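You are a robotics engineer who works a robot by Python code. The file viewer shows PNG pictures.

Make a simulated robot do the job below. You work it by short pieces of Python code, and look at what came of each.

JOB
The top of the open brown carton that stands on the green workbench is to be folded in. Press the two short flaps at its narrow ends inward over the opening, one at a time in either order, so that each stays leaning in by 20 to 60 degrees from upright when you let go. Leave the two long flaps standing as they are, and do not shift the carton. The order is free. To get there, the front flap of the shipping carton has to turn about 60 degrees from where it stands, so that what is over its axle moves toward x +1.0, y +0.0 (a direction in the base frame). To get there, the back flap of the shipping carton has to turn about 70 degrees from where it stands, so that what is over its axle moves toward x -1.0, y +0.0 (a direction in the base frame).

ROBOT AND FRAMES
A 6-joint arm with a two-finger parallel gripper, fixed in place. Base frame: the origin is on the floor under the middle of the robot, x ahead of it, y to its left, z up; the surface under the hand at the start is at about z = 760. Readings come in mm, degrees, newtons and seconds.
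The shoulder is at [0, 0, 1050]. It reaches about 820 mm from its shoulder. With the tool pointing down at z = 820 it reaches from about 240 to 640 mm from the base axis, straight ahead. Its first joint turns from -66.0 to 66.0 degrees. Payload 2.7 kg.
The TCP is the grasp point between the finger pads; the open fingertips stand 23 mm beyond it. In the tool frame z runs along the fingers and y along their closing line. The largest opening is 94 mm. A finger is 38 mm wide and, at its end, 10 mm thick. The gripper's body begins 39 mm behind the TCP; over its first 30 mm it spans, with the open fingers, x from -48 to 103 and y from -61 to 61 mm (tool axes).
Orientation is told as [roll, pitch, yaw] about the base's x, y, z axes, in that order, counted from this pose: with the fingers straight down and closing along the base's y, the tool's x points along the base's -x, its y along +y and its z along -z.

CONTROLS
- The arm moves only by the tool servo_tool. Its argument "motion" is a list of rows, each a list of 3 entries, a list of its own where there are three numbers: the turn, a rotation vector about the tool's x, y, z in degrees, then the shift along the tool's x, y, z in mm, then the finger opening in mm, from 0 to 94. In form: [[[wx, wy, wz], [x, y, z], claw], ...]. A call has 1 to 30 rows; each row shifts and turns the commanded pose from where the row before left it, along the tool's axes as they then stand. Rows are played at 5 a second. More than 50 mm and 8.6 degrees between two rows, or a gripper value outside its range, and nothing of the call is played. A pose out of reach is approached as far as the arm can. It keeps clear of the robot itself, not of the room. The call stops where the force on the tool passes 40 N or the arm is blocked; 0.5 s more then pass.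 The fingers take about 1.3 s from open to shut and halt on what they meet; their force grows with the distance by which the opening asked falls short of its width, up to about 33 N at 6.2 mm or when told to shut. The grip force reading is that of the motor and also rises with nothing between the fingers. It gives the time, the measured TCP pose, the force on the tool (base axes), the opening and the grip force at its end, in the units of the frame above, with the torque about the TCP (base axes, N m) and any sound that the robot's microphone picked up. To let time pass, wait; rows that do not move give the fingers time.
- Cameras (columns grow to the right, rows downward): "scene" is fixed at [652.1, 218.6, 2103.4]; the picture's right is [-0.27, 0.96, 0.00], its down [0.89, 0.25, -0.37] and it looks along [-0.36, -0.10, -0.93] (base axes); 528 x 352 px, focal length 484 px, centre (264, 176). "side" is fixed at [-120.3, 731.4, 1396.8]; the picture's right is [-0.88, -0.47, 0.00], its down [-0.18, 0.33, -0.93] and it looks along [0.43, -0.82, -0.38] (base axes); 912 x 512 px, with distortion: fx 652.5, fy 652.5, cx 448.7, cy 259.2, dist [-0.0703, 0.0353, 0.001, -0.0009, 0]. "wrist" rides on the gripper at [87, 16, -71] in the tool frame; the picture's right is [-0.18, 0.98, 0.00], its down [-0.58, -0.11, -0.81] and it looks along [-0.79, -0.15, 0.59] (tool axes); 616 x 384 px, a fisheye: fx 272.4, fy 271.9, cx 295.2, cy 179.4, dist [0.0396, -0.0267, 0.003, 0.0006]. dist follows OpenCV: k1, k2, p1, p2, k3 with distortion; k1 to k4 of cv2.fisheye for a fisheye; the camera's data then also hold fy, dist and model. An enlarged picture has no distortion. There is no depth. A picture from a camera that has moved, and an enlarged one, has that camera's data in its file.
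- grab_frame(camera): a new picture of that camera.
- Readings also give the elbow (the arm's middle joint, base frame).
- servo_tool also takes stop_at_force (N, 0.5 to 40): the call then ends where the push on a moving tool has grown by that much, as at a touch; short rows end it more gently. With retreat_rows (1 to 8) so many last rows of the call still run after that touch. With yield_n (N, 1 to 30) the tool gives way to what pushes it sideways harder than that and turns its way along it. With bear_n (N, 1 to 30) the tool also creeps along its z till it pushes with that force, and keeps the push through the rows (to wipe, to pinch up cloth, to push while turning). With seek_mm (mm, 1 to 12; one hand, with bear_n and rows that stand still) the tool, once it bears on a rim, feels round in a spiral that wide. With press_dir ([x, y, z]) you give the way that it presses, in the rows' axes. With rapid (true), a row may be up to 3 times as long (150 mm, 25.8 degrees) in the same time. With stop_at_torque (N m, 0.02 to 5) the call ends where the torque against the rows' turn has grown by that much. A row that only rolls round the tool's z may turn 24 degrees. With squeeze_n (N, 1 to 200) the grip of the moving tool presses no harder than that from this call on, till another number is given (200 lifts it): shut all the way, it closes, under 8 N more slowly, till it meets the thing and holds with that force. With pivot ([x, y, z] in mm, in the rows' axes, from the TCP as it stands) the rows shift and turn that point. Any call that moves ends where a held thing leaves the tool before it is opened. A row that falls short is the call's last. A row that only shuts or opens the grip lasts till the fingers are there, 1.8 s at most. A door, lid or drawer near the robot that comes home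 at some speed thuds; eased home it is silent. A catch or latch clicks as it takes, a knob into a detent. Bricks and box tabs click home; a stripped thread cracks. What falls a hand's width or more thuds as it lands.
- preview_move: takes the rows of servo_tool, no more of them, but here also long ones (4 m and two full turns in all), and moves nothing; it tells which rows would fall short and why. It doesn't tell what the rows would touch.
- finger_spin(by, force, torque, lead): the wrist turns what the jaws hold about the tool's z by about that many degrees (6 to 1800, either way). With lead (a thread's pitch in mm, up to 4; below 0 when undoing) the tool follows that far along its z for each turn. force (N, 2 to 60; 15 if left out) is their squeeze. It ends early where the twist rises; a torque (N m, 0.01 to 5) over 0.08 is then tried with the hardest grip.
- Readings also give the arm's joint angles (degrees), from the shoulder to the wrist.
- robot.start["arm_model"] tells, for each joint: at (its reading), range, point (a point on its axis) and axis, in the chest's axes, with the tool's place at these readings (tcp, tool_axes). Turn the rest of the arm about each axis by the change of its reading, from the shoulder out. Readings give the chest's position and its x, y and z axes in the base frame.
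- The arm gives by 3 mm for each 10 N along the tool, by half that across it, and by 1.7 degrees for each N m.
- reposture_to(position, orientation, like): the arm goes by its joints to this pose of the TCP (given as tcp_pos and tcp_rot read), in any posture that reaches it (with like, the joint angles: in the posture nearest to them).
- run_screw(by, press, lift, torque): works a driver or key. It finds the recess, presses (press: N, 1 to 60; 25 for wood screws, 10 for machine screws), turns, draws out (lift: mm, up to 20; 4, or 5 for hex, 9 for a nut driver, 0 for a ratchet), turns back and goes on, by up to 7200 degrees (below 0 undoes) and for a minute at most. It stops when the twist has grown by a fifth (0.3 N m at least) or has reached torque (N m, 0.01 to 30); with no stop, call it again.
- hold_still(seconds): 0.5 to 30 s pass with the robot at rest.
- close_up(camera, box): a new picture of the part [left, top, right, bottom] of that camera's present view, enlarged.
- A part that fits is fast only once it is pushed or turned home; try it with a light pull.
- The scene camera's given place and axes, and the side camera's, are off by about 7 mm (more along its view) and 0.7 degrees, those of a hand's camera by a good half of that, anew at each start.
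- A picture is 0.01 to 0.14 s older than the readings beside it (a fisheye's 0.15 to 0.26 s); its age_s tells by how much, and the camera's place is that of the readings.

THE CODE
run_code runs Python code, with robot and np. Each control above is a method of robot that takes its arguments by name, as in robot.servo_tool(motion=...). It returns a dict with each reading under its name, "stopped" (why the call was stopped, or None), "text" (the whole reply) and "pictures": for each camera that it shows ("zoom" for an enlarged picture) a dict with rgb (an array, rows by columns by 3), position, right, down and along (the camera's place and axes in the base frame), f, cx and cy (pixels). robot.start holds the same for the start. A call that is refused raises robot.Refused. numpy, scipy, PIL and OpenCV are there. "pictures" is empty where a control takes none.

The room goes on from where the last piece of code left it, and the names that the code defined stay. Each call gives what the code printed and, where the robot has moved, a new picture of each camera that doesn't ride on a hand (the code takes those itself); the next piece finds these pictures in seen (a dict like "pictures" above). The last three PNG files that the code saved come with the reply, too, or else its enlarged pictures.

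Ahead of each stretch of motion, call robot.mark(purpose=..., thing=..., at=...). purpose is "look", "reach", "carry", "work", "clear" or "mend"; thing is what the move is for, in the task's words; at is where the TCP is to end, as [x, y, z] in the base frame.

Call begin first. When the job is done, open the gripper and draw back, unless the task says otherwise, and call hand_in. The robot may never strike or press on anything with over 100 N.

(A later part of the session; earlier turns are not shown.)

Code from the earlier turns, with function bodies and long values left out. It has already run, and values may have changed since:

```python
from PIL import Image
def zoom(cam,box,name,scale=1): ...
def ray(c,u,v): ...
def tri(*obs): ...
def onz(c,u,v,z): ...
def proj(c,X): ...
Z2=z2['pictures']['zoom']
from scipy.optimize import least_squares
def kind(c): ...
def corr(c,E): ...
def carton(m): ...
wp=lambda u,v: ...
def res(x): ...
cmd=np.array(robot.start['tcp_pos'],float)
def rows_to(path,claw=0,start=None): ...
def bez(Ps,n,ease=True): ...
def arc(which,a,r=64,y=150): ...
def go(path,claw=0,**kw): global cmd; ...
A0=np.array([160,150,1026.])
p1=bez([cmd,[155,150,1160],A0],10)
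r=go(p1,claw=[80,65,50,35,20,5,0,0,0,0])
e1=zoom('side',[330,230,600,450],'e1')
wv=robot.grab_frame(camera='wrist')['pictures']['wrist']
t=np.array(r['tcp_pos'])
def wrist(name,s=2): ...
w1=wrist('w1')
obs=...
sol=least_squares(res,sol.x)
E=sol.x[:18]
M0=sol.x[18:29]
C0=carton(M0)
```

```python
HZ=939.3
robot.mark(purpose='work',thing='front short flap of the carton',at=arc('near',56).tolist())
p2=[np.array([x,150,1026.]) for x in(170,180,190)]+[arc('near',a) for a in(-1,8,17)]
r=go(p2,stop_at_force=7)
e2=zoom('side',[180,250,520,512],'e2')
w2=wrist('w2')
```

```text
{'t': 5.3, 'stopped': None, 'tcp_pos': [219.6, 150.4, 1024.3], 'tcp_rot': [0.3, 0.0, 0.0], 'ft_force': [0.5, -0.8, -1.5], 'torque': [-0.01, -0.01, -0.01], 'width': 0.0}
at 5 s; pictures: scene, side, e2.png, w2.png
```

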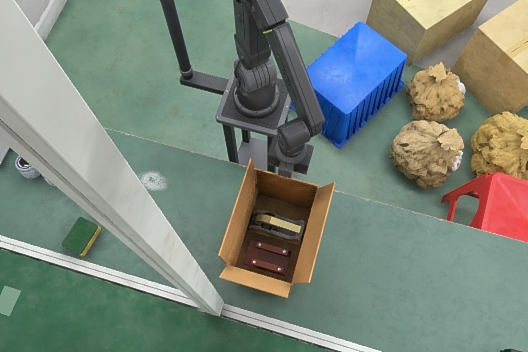

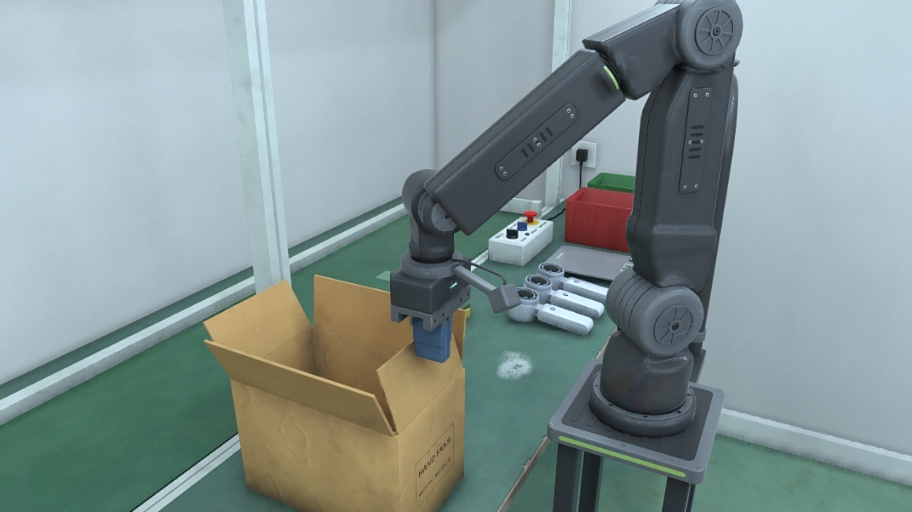

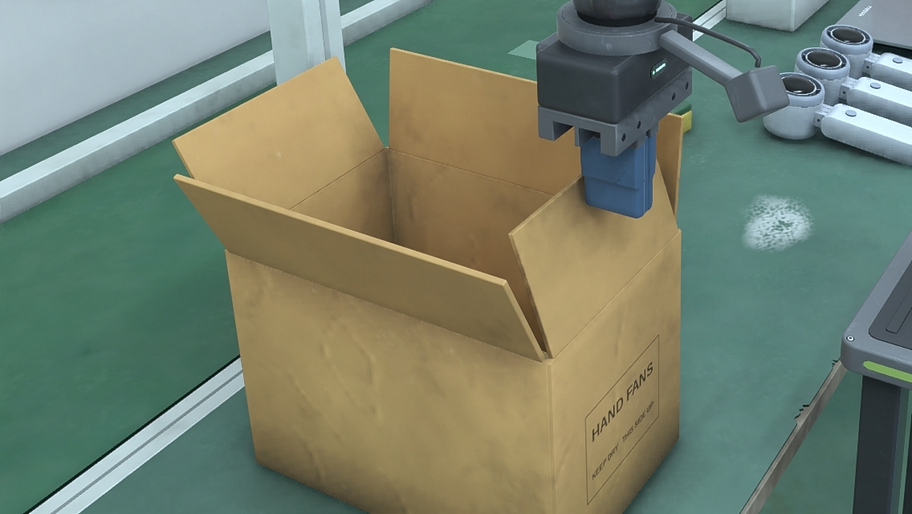

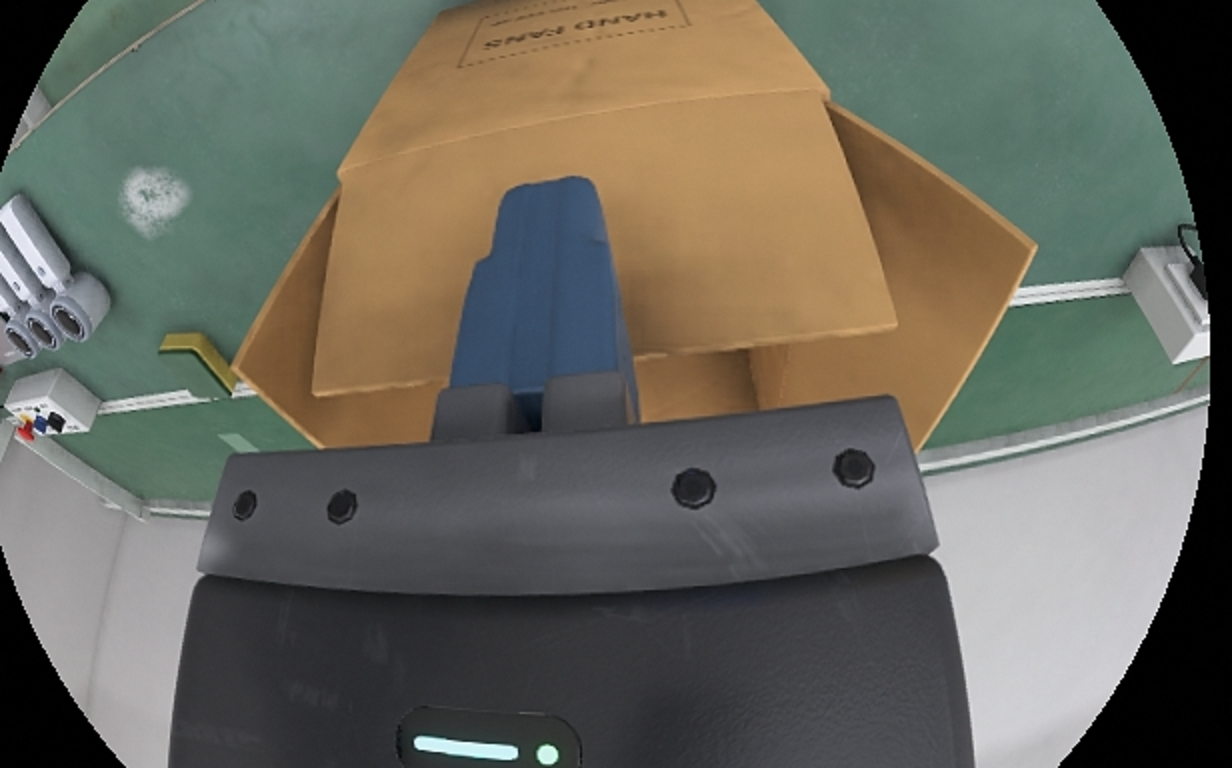

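```python
def angle(key,c,u,v):
    i=7 if key.startswith('near') else 8
    p,d=ray(corr(c,E),u,v);best=[]
    for a in np.arange(-40,110,.25):
        m=M0.copy();m[i]=a;q=carton(m)[key]-p;best.append((np.linalg.norm(q-d*(q@d)),a))
    e,a=min(best);return float(a),round(float(e),1)
print(angle('near flap top +y',e2,512,233),angle('near flap top +y',w2,896,327),angle('near flap top -y',w2,313,394))
r=go([arc('near',a) for a in(26,35,44,52,57)],stop_at_force=7)
e3=zoom('side',[180,250,520,512],'e3')
w3=wrist('w3')
```

```text
(17.25, 0.1) (17.75, 2.8) (15.5, 2.8)
{'t': 7.5, 'stopped': None, 'tcp_pos': [255.5, 151.4, 997.2], 'tcp_rot': [0.3, 0.0, 0.0], 'ft_force': [-0.8, 0.3, 0.2], 'torque': [0.0, -0.02, 0.04], 'width': 0.0}
at 8 s; pictures: scene, side, e3.png, w3.png
```

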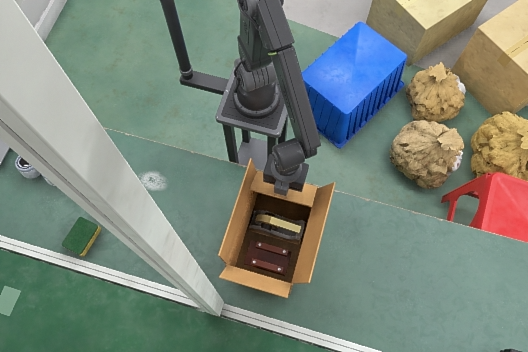

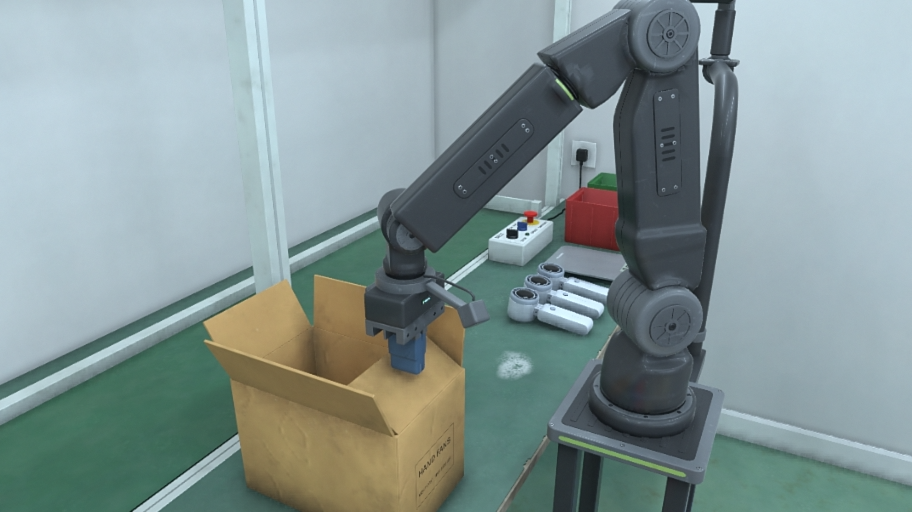

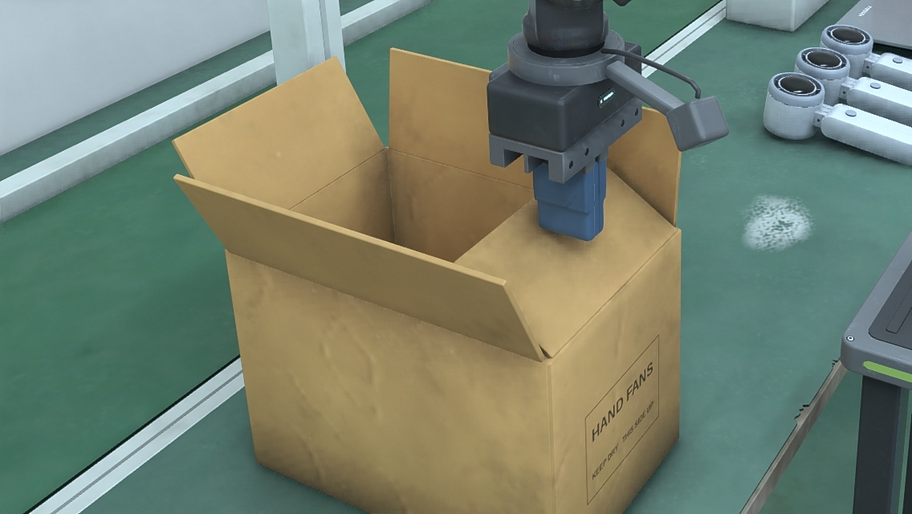

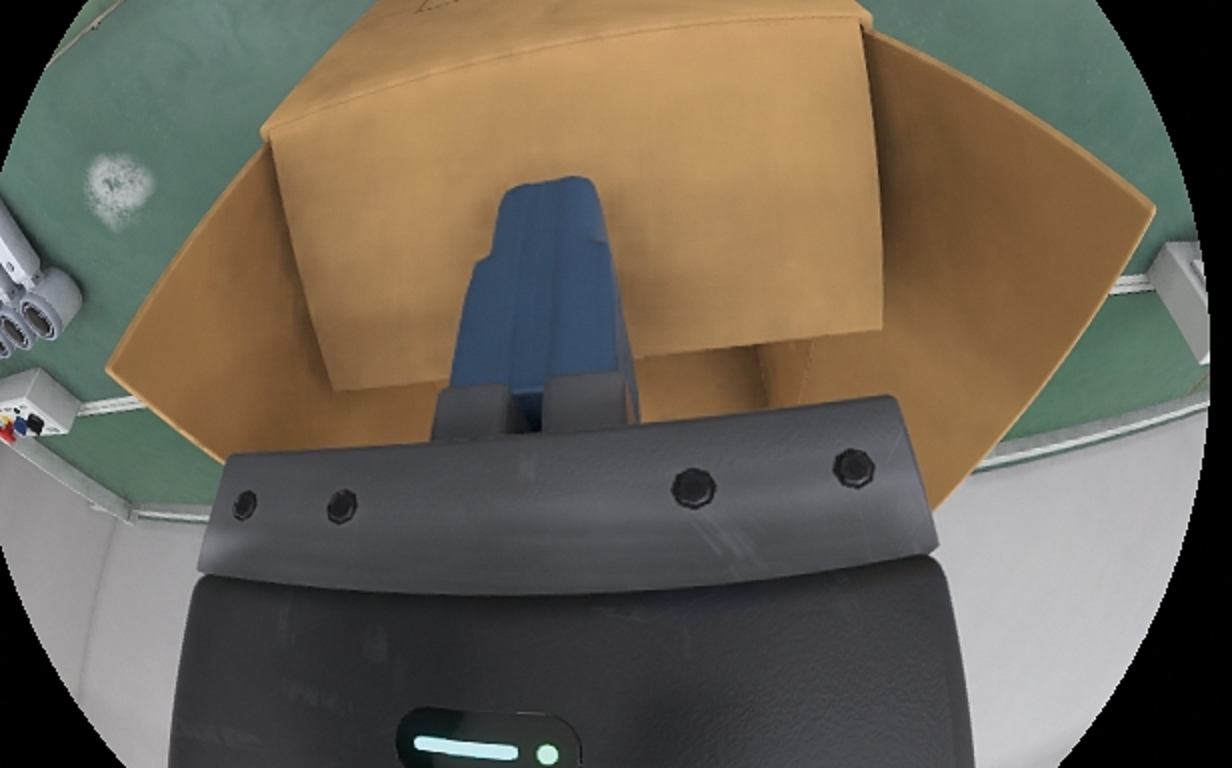

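```python
print(angle('near flap top +y',w3,882,329),angle('near flap top -y',w3,334,390))
B0=np.array([262,151,1052.])
robot.mark(purpose='clear',thing='front short flap of the carton',at=B0.tolist())
r=go(bez([cmd,[250,150,1030],B0],5))
e4=zoom('side',[180,250,520,512],'e4')
w4=wrist('w4')
```

```text
(50.75, 2.2) (53.25, 1.7)
{'t': 8.8, 'stopped': None, 'tcp_pos': [262.4, 154.3, 1051.9], 'tcp_rot': [0.3, -0.1, 0.0], 'ft_force': [0.4, 0.4, -0.2], 'torque': [0.02, 0.01, 0.02], 'width': 0.0}
at 9 s; pictures: scene, side, e4.png, w4.png
```

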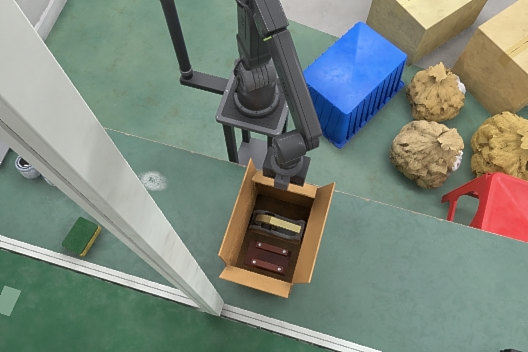

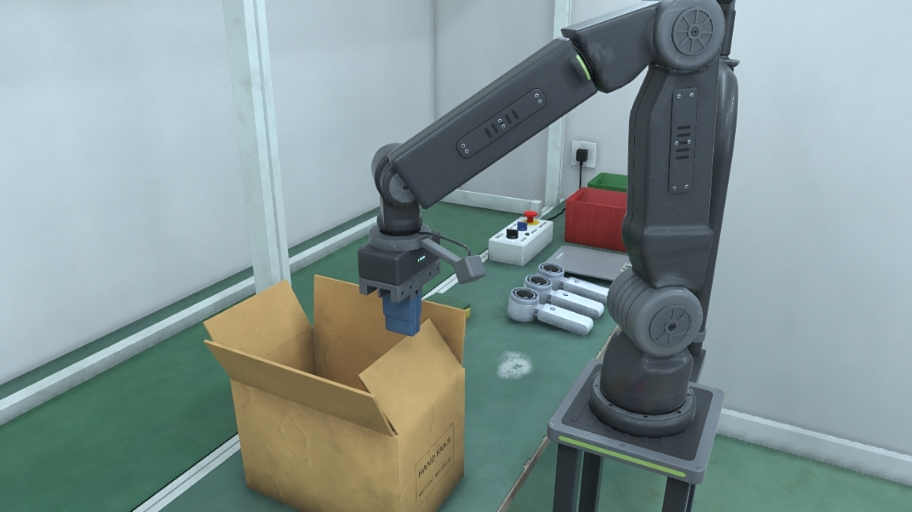

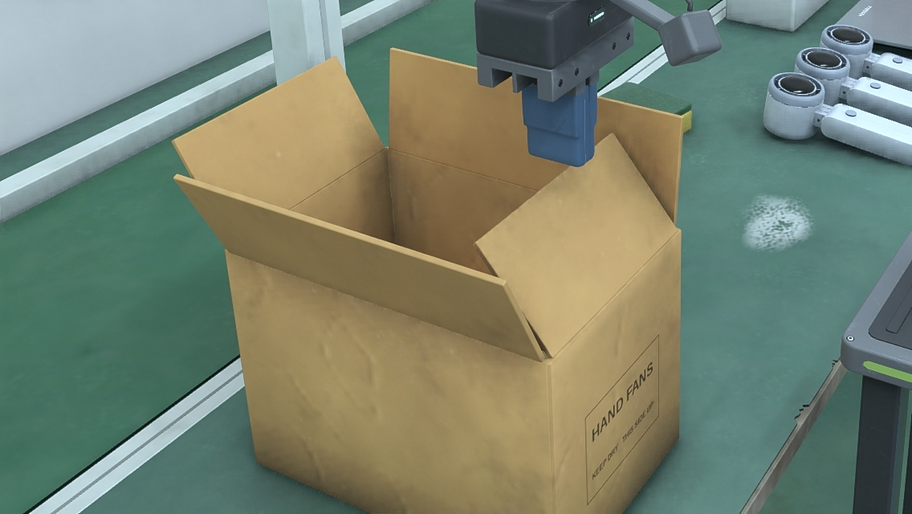

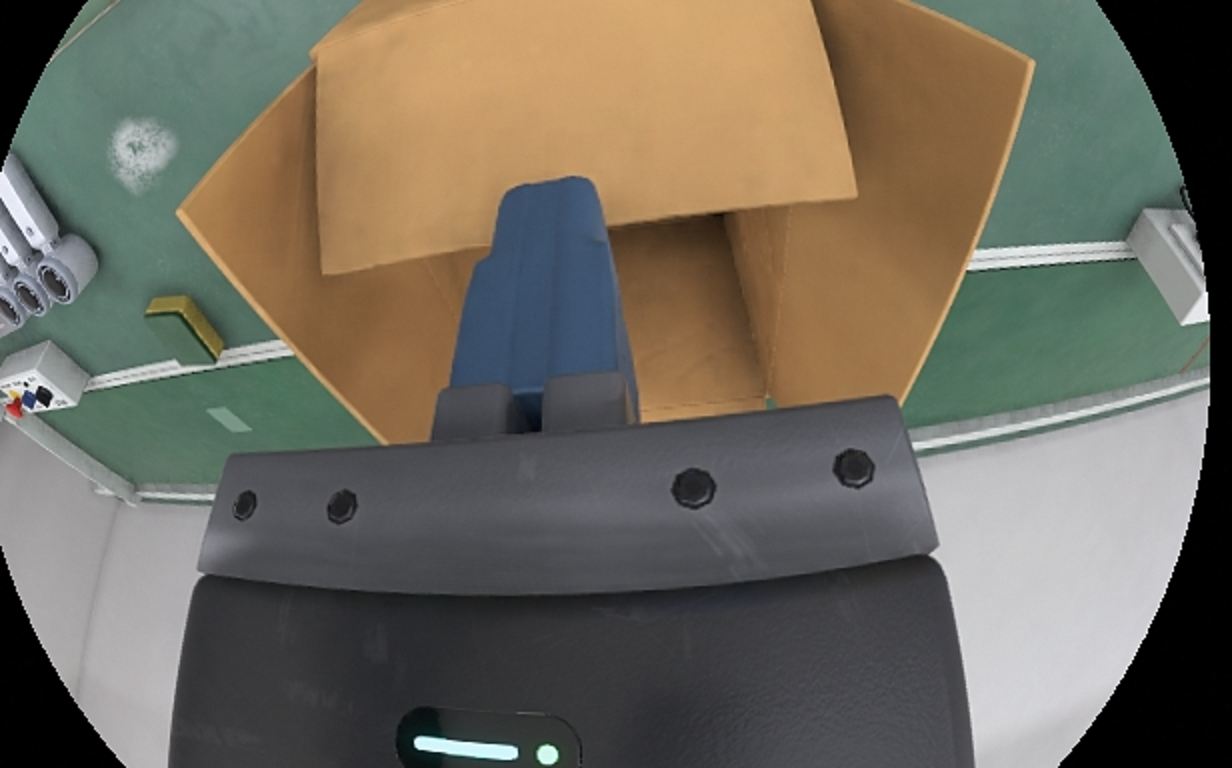

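```python
print(angle('near flap top +y',e4,477,242),angle('near flap top -y',e4,612,134),angle('near flap top +y',w4,857,196),angle('near flap top -y',w4,323,274))
print(r['tcp_pos'],cmd)
A1=np.array([552,165,1021.])
p3=bez([cmd,[400,158,1085],[565,165,1110],A1],12)
print(np.array(p3))
print(robot.preview_move(motion=rows_to(p3))['text'])
```

```text
(37.5, 0.2) (38.25, 0.8) (39.0, 7.0) (38.25, 5.8)
[262.4, 154.3, 1051.9] [ 262.  151. 1052.]
[[ 275.44  151.68 1055.17]
 [ 296.17  152.71 1059.85]
 [ 322.77  154.01 1065.46]
 [ 353.87  155.5  1071.32]
 [ 388.07  157.12 1076.69]
 [ 423.96  158.79 1080.7 ]
 [ 460.02  160.46 1082.28]
 [ 494.54  162.05 1079.98]
 [ 524.94  163.48 1071.56]
 [ 545.87  164.52 1054.73]
 [ 552.55  164.94 1034.79]
 [ 552.    165.   1021.  ]]
every row is in reach
at 9 s; pictures: scene, side
```

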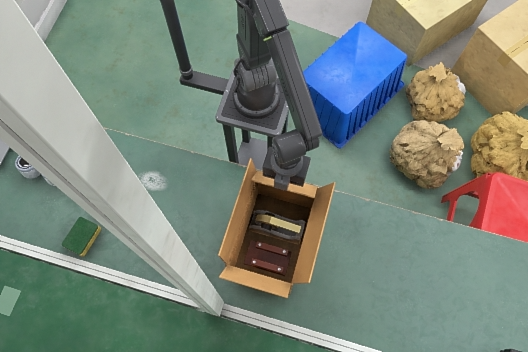

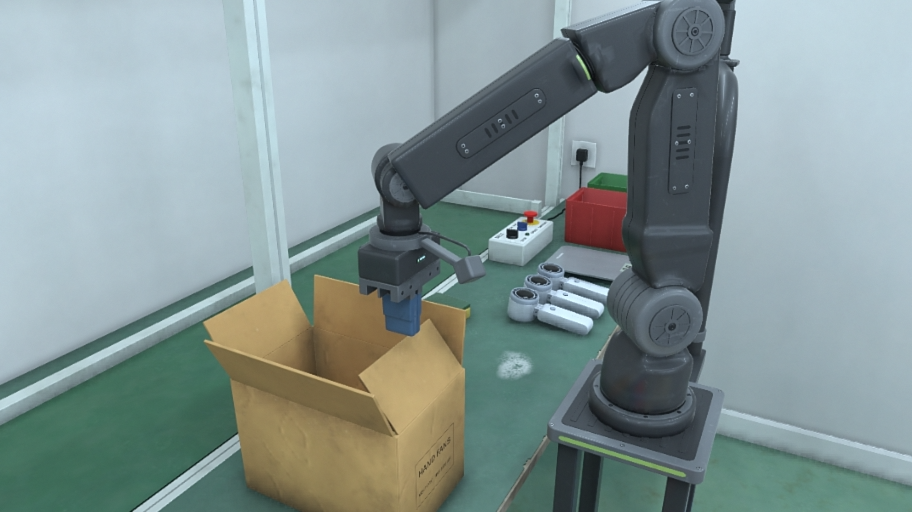

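```python
cmd=np.array(r['tcp_pos'],float)
A1=np.array([552,163,1020.])
p3=bez([cmd,[400,158,1070],[565,163,1100],A1],12)
robot.mark(purpose='reach',thing='back short flap of the carton',at=A1.tolist())
r=go(p3)
e5=zoom('side',[150,180,490,420],'e5')
w5=wrist('w5')
for k in('far flap top -y','far flap top +y','far hinge -y','far hinge +y'):print(k,proj(corr(w5,E),C0[k]))
```

```text
{'t': 11.7, 'stopped': None, 'tcp_pos': [551.8, 162.4, 1021.2], 'tcp_rot': [0.3, 0.0, 0.0], 'ft_force': [0.7, 0.6, 0.6], 'torque': [0.0, -0.01, 0.0], 'width': 0.0}
far flap top -y [168.9  241.68]
far flap top +y [878.96  97.9 ]
far hinge -y [212.67   1.11]
far hinge +y [ 777.16 -149.34]
at 12 s; pictures: scene, side, e5.png, w5.png
```

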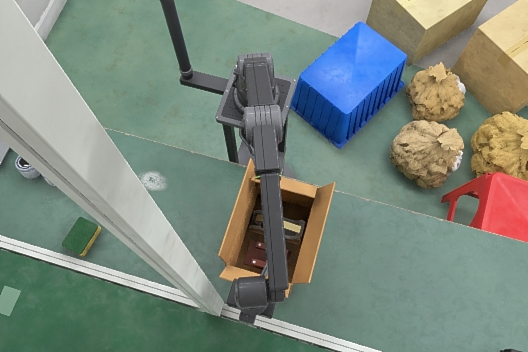

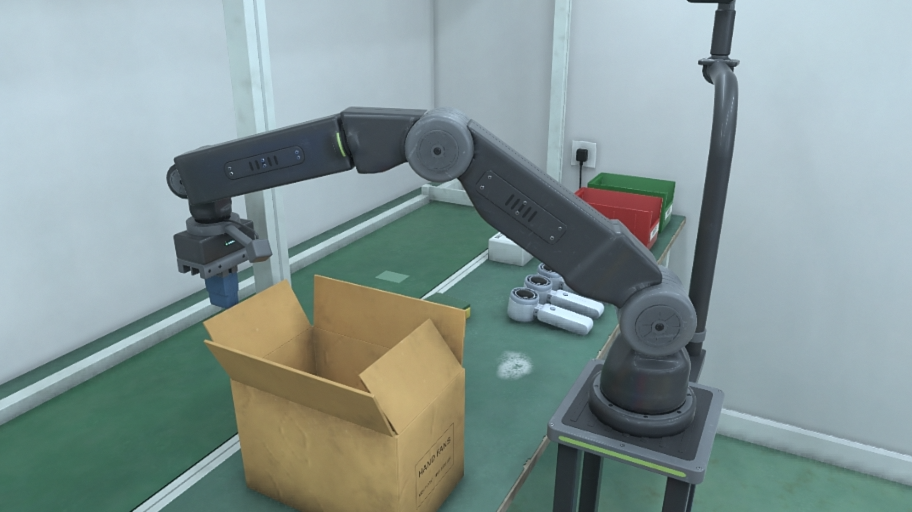

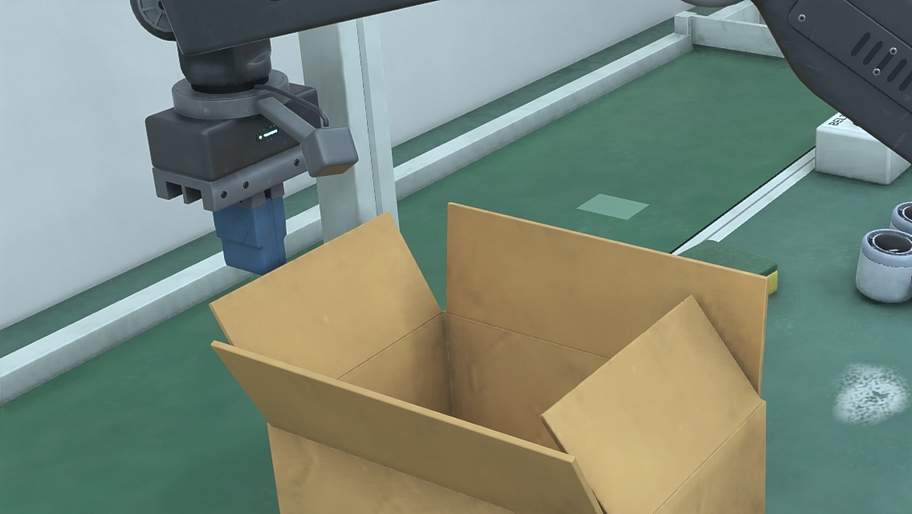

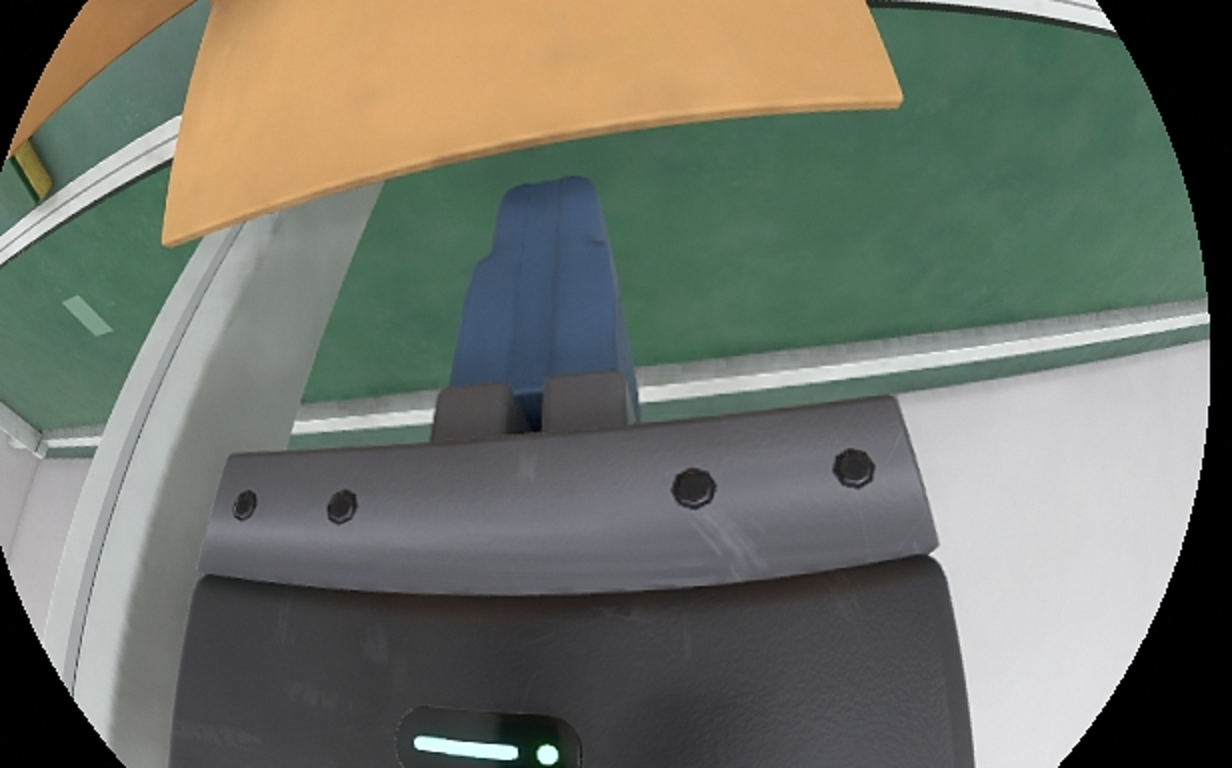

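```python
fa=lambda a:arc('far',a,y=163)+[1,0,0]
p4=[np.array(q,float) for q in([541,163,1020],[530,163,1022],[519,163,1024],[508,163,1025.5])]+[fa(a) for a in(0,9,18,27,36,45,53,58)]
robot.mark(purpose='work',thing='back short flap of the carton',at=p4[-1].tolist())
r=go(p4,stop_at_force=7)
e6=zoom('side',[180,250,520,512],'e6')
```

```text
{'t': 16.9, 'stopped': None, 'tcp_pos': [441.2, 160.6, 998.6], 'tcp_rot': [0.3, 0.0, 0.0], 'ft_force': [0.3, -0.5, -0.1], 'torque': [0.02, 0.01, 0.01], 'width': 0.0}
at 17 s; pictures: scene, side, e6.png
```

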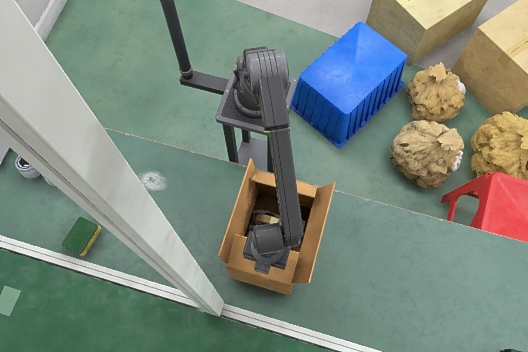

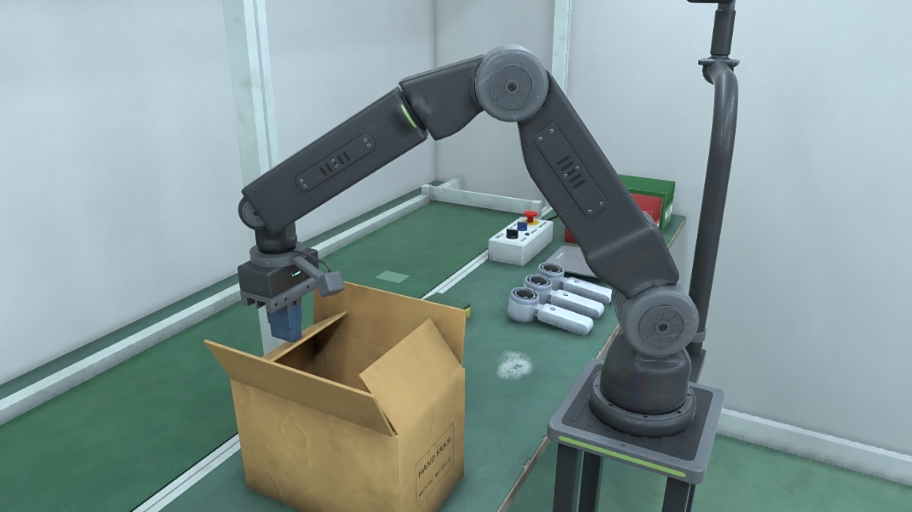

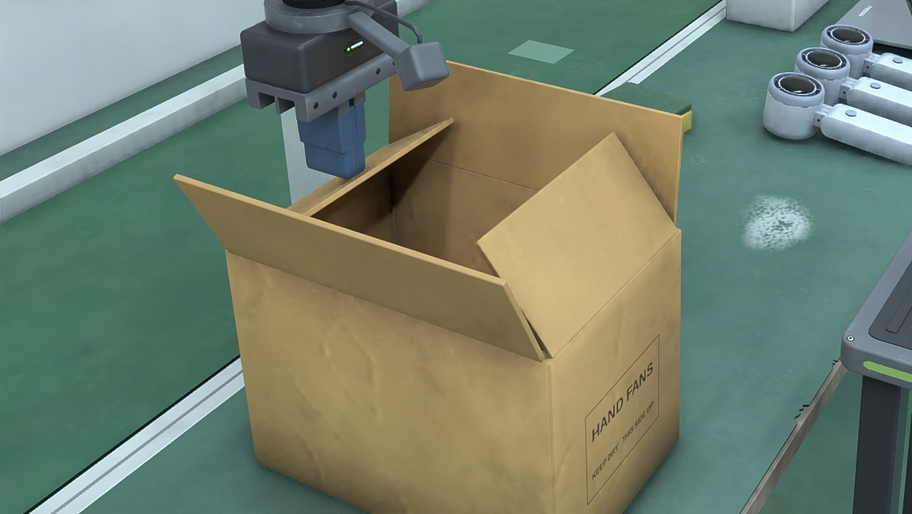

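```python
print(angle('far flap top -y',e6,452,120))
cmd=np.array(r['tcp_pos'],float)
F=np.array([425,170,1160.])
p5=bez([cmd,[452,161,1060],F],9)
print(np.array(p5))
robot.mark(purpose='clear',thing='back short flap of the carton',at=F.tolist())
r=go(p5,claw=[0,0,0,20,40,60,80,94,94])
e7=zoom('side',[180,250,520,512],'e7')
s7=zoom('scene',[190,130,370,310],'s7',2)
```

```text
(58.75, 0.7)
[[ 442.67  160.72 1008.51]
 [ 444.    161.1  1024.59]
 [ 444.17  161.88 1045.1 ]
 [ 442.7   163.06 1068.17]
 [ 439.7   164.56 1091.97]
 [ 435.69  166.21 1114.71]
 [ 431.37  167.81 1134.72]
 [ 427.54  169.14 1150.35]
 [ 425.    170.   1160.  ]]
{'t': 19.1, 'stopped': None, 'tcp_pos': [425.8, 169.2, 1158.3], 'tcp_rot': [0.2, 0.1, 0.0], 'ft_force': [1.0, 0.4, -0.5], 'torque': [-0.01, -0.02, 0.01], 'width': 94.5}
at 19 s; pictures: scene, side, e7.png, s7.png
```

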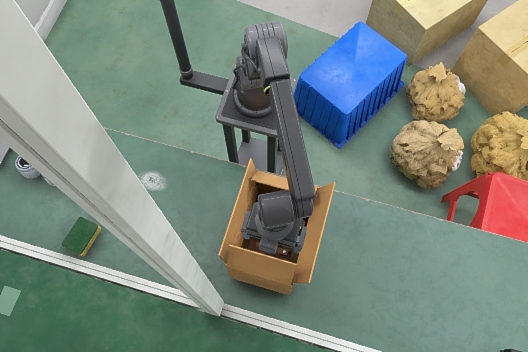

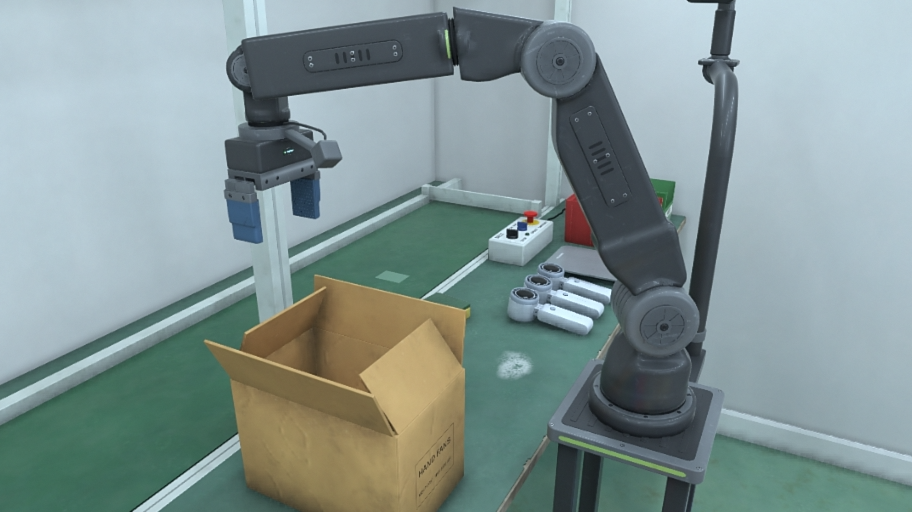

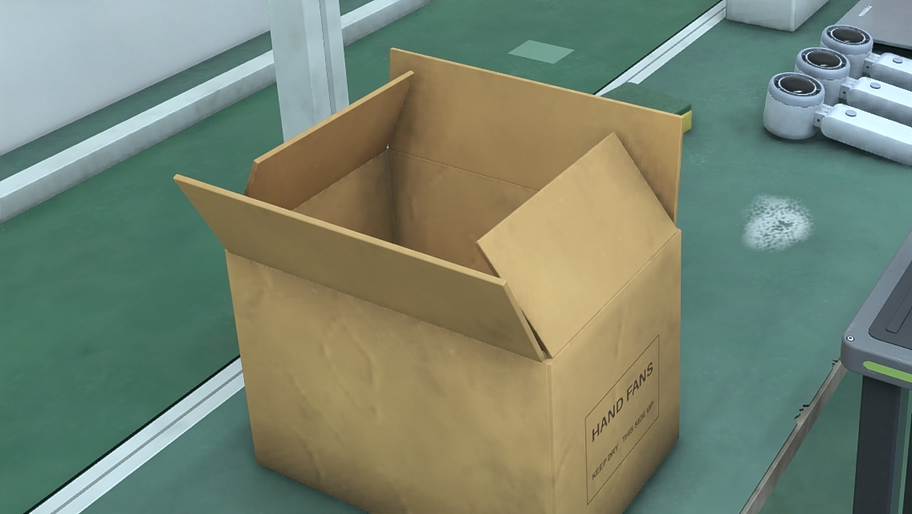

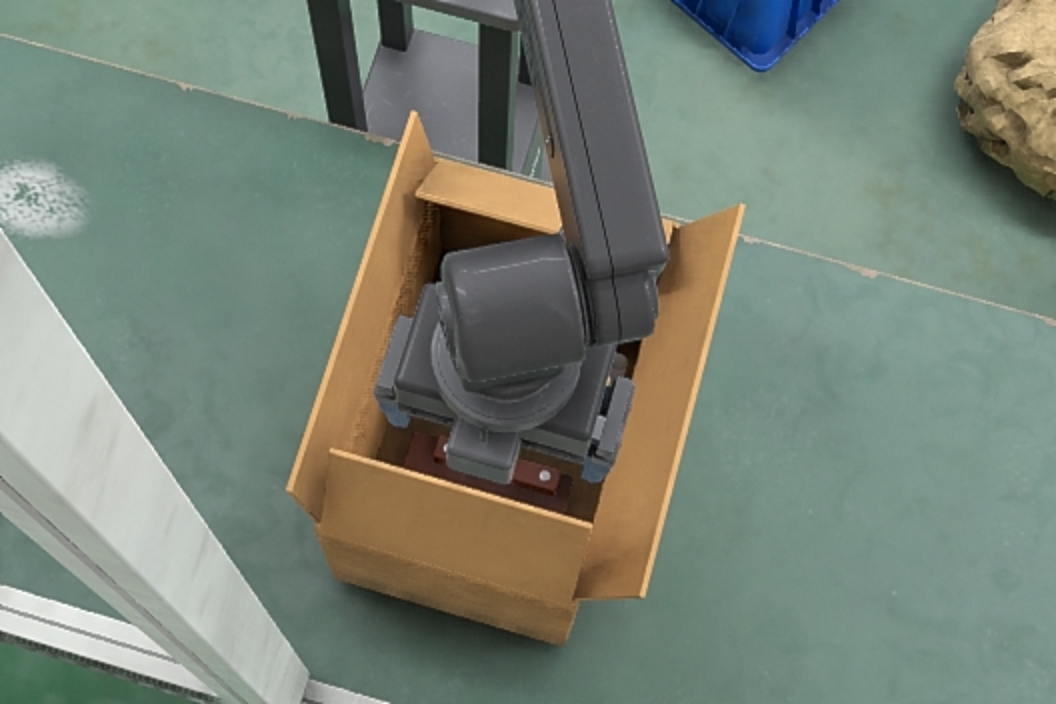

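```python
print('far',angle('far flap top -y',e7,412,72),angle('far flap top +y',e7,256,162),angle('far flap top -y',s7,331,451),angle('far flap top +y',s7,592,525))
print('near',angle('near flap top +y',e7,478,241),angle('near flap top -y',e7,613,133),angle('near flap top -y',s7,416,194))
```

```text
far (25.25, 0.2) (25.0, 0.5) (24.5, 0.5) (25.5, 0.1)
near (36.75, 0.1) (37.5, 0.6) (38.0, 0.8)
at 19 s; pictures: none, as the robot has not moved
```

```python
g0=zoom('side',[220,265,372,351],'g0')
h=robot.hold_still(seconds=6)
g1=zoom('side',[220,265,372,351],'g1')
print(h['t'])
```

```text
25.1
at 25 s; pictures: scene, side, g0.png, g1.png
```

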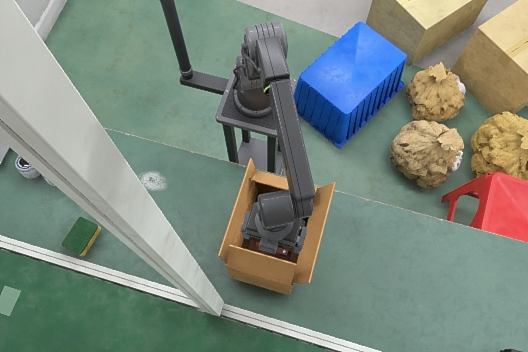

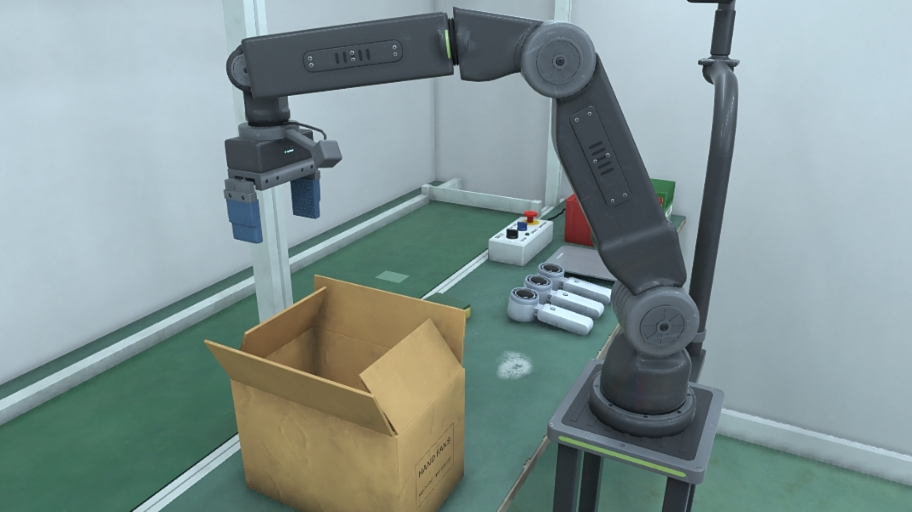

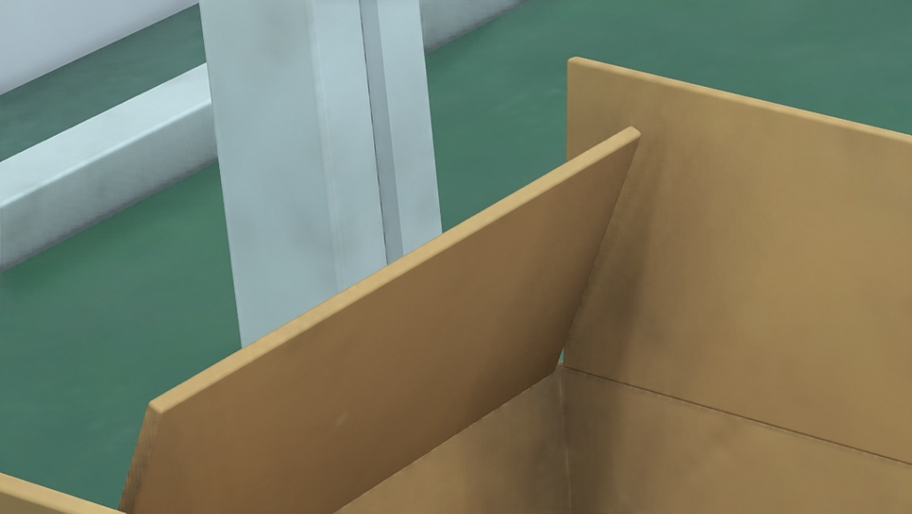

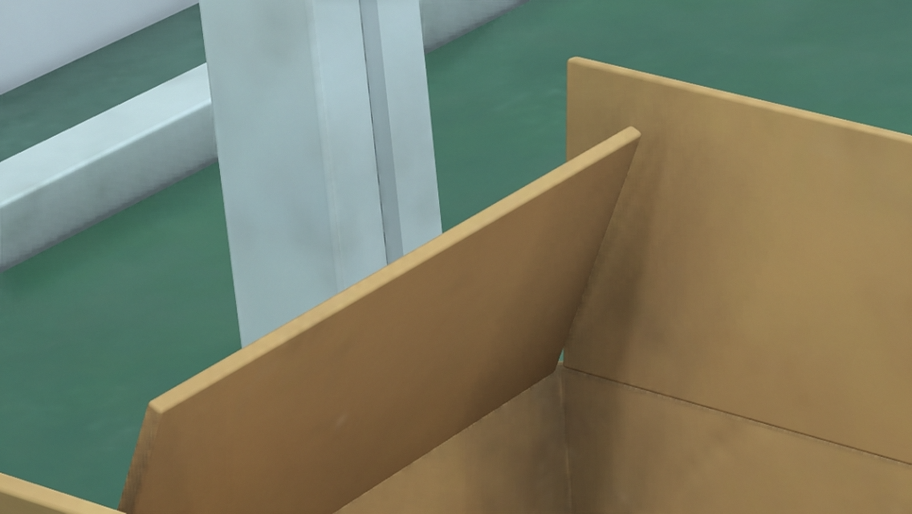

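```python
def edge_ang(c,a,b):
    c=corr(c,E);n=np.cross(ray(c,*a)[1],ray(c,*b)[1]);d=np.cross(n,[0,1,0]);d*=np.sign(d[2]);return np.degrees(np.arctan2(d[0],d[2]))
print(edge_ang(g1,(641,134),(557,371)),edge_ang(g1,(148,404),(118,510)),angle('far flap top -y',g1,636,130),angle('far flap top +y',g1,154,408))
e8=zoom('side',[180,250,520,512],'e8')
Image.fromarray(((e8['rgb'].astype(int)+Z2['rgb'])//2).astype('uint8')).save('ov.png')
```

```text
-24.61588649415948 -24.802355752068962 (25.0, 0.2) (24.75, 0.7)
at 25 s; pictures: e8.png, ov.png
```

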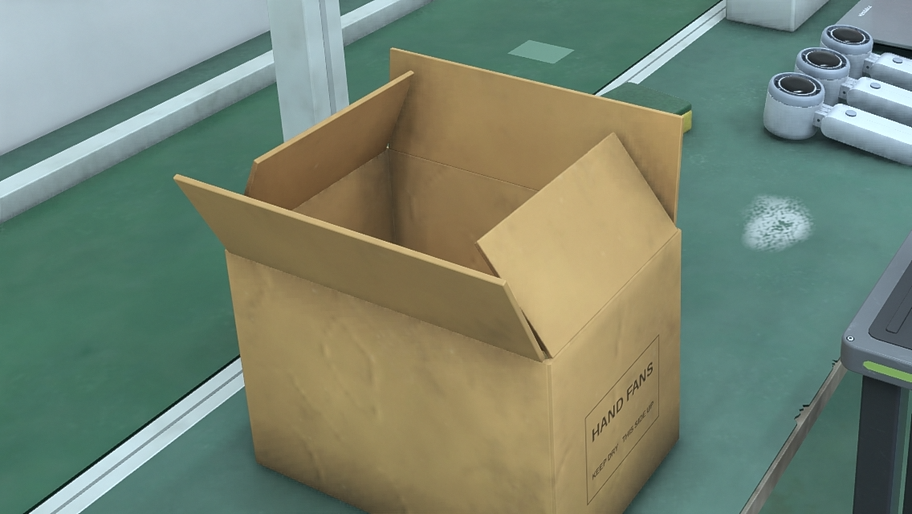

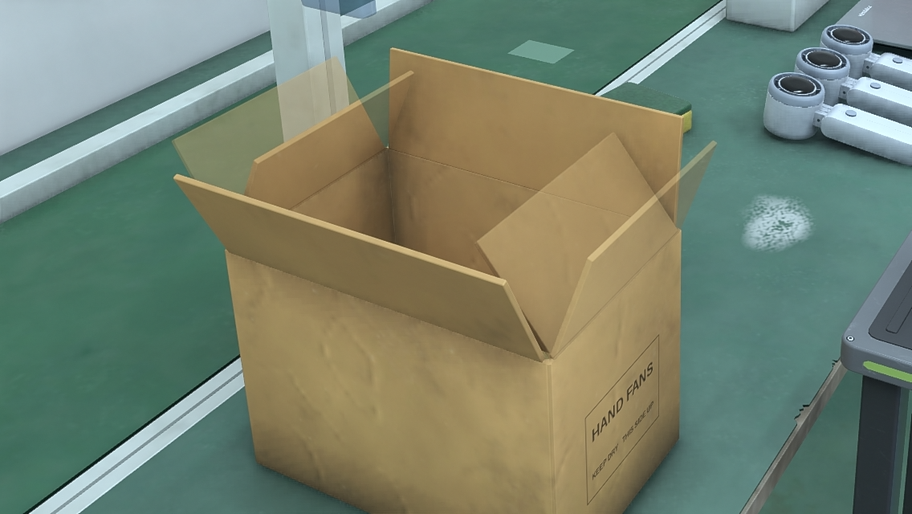

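Request:
hand_in()

```text
Handed in.
```

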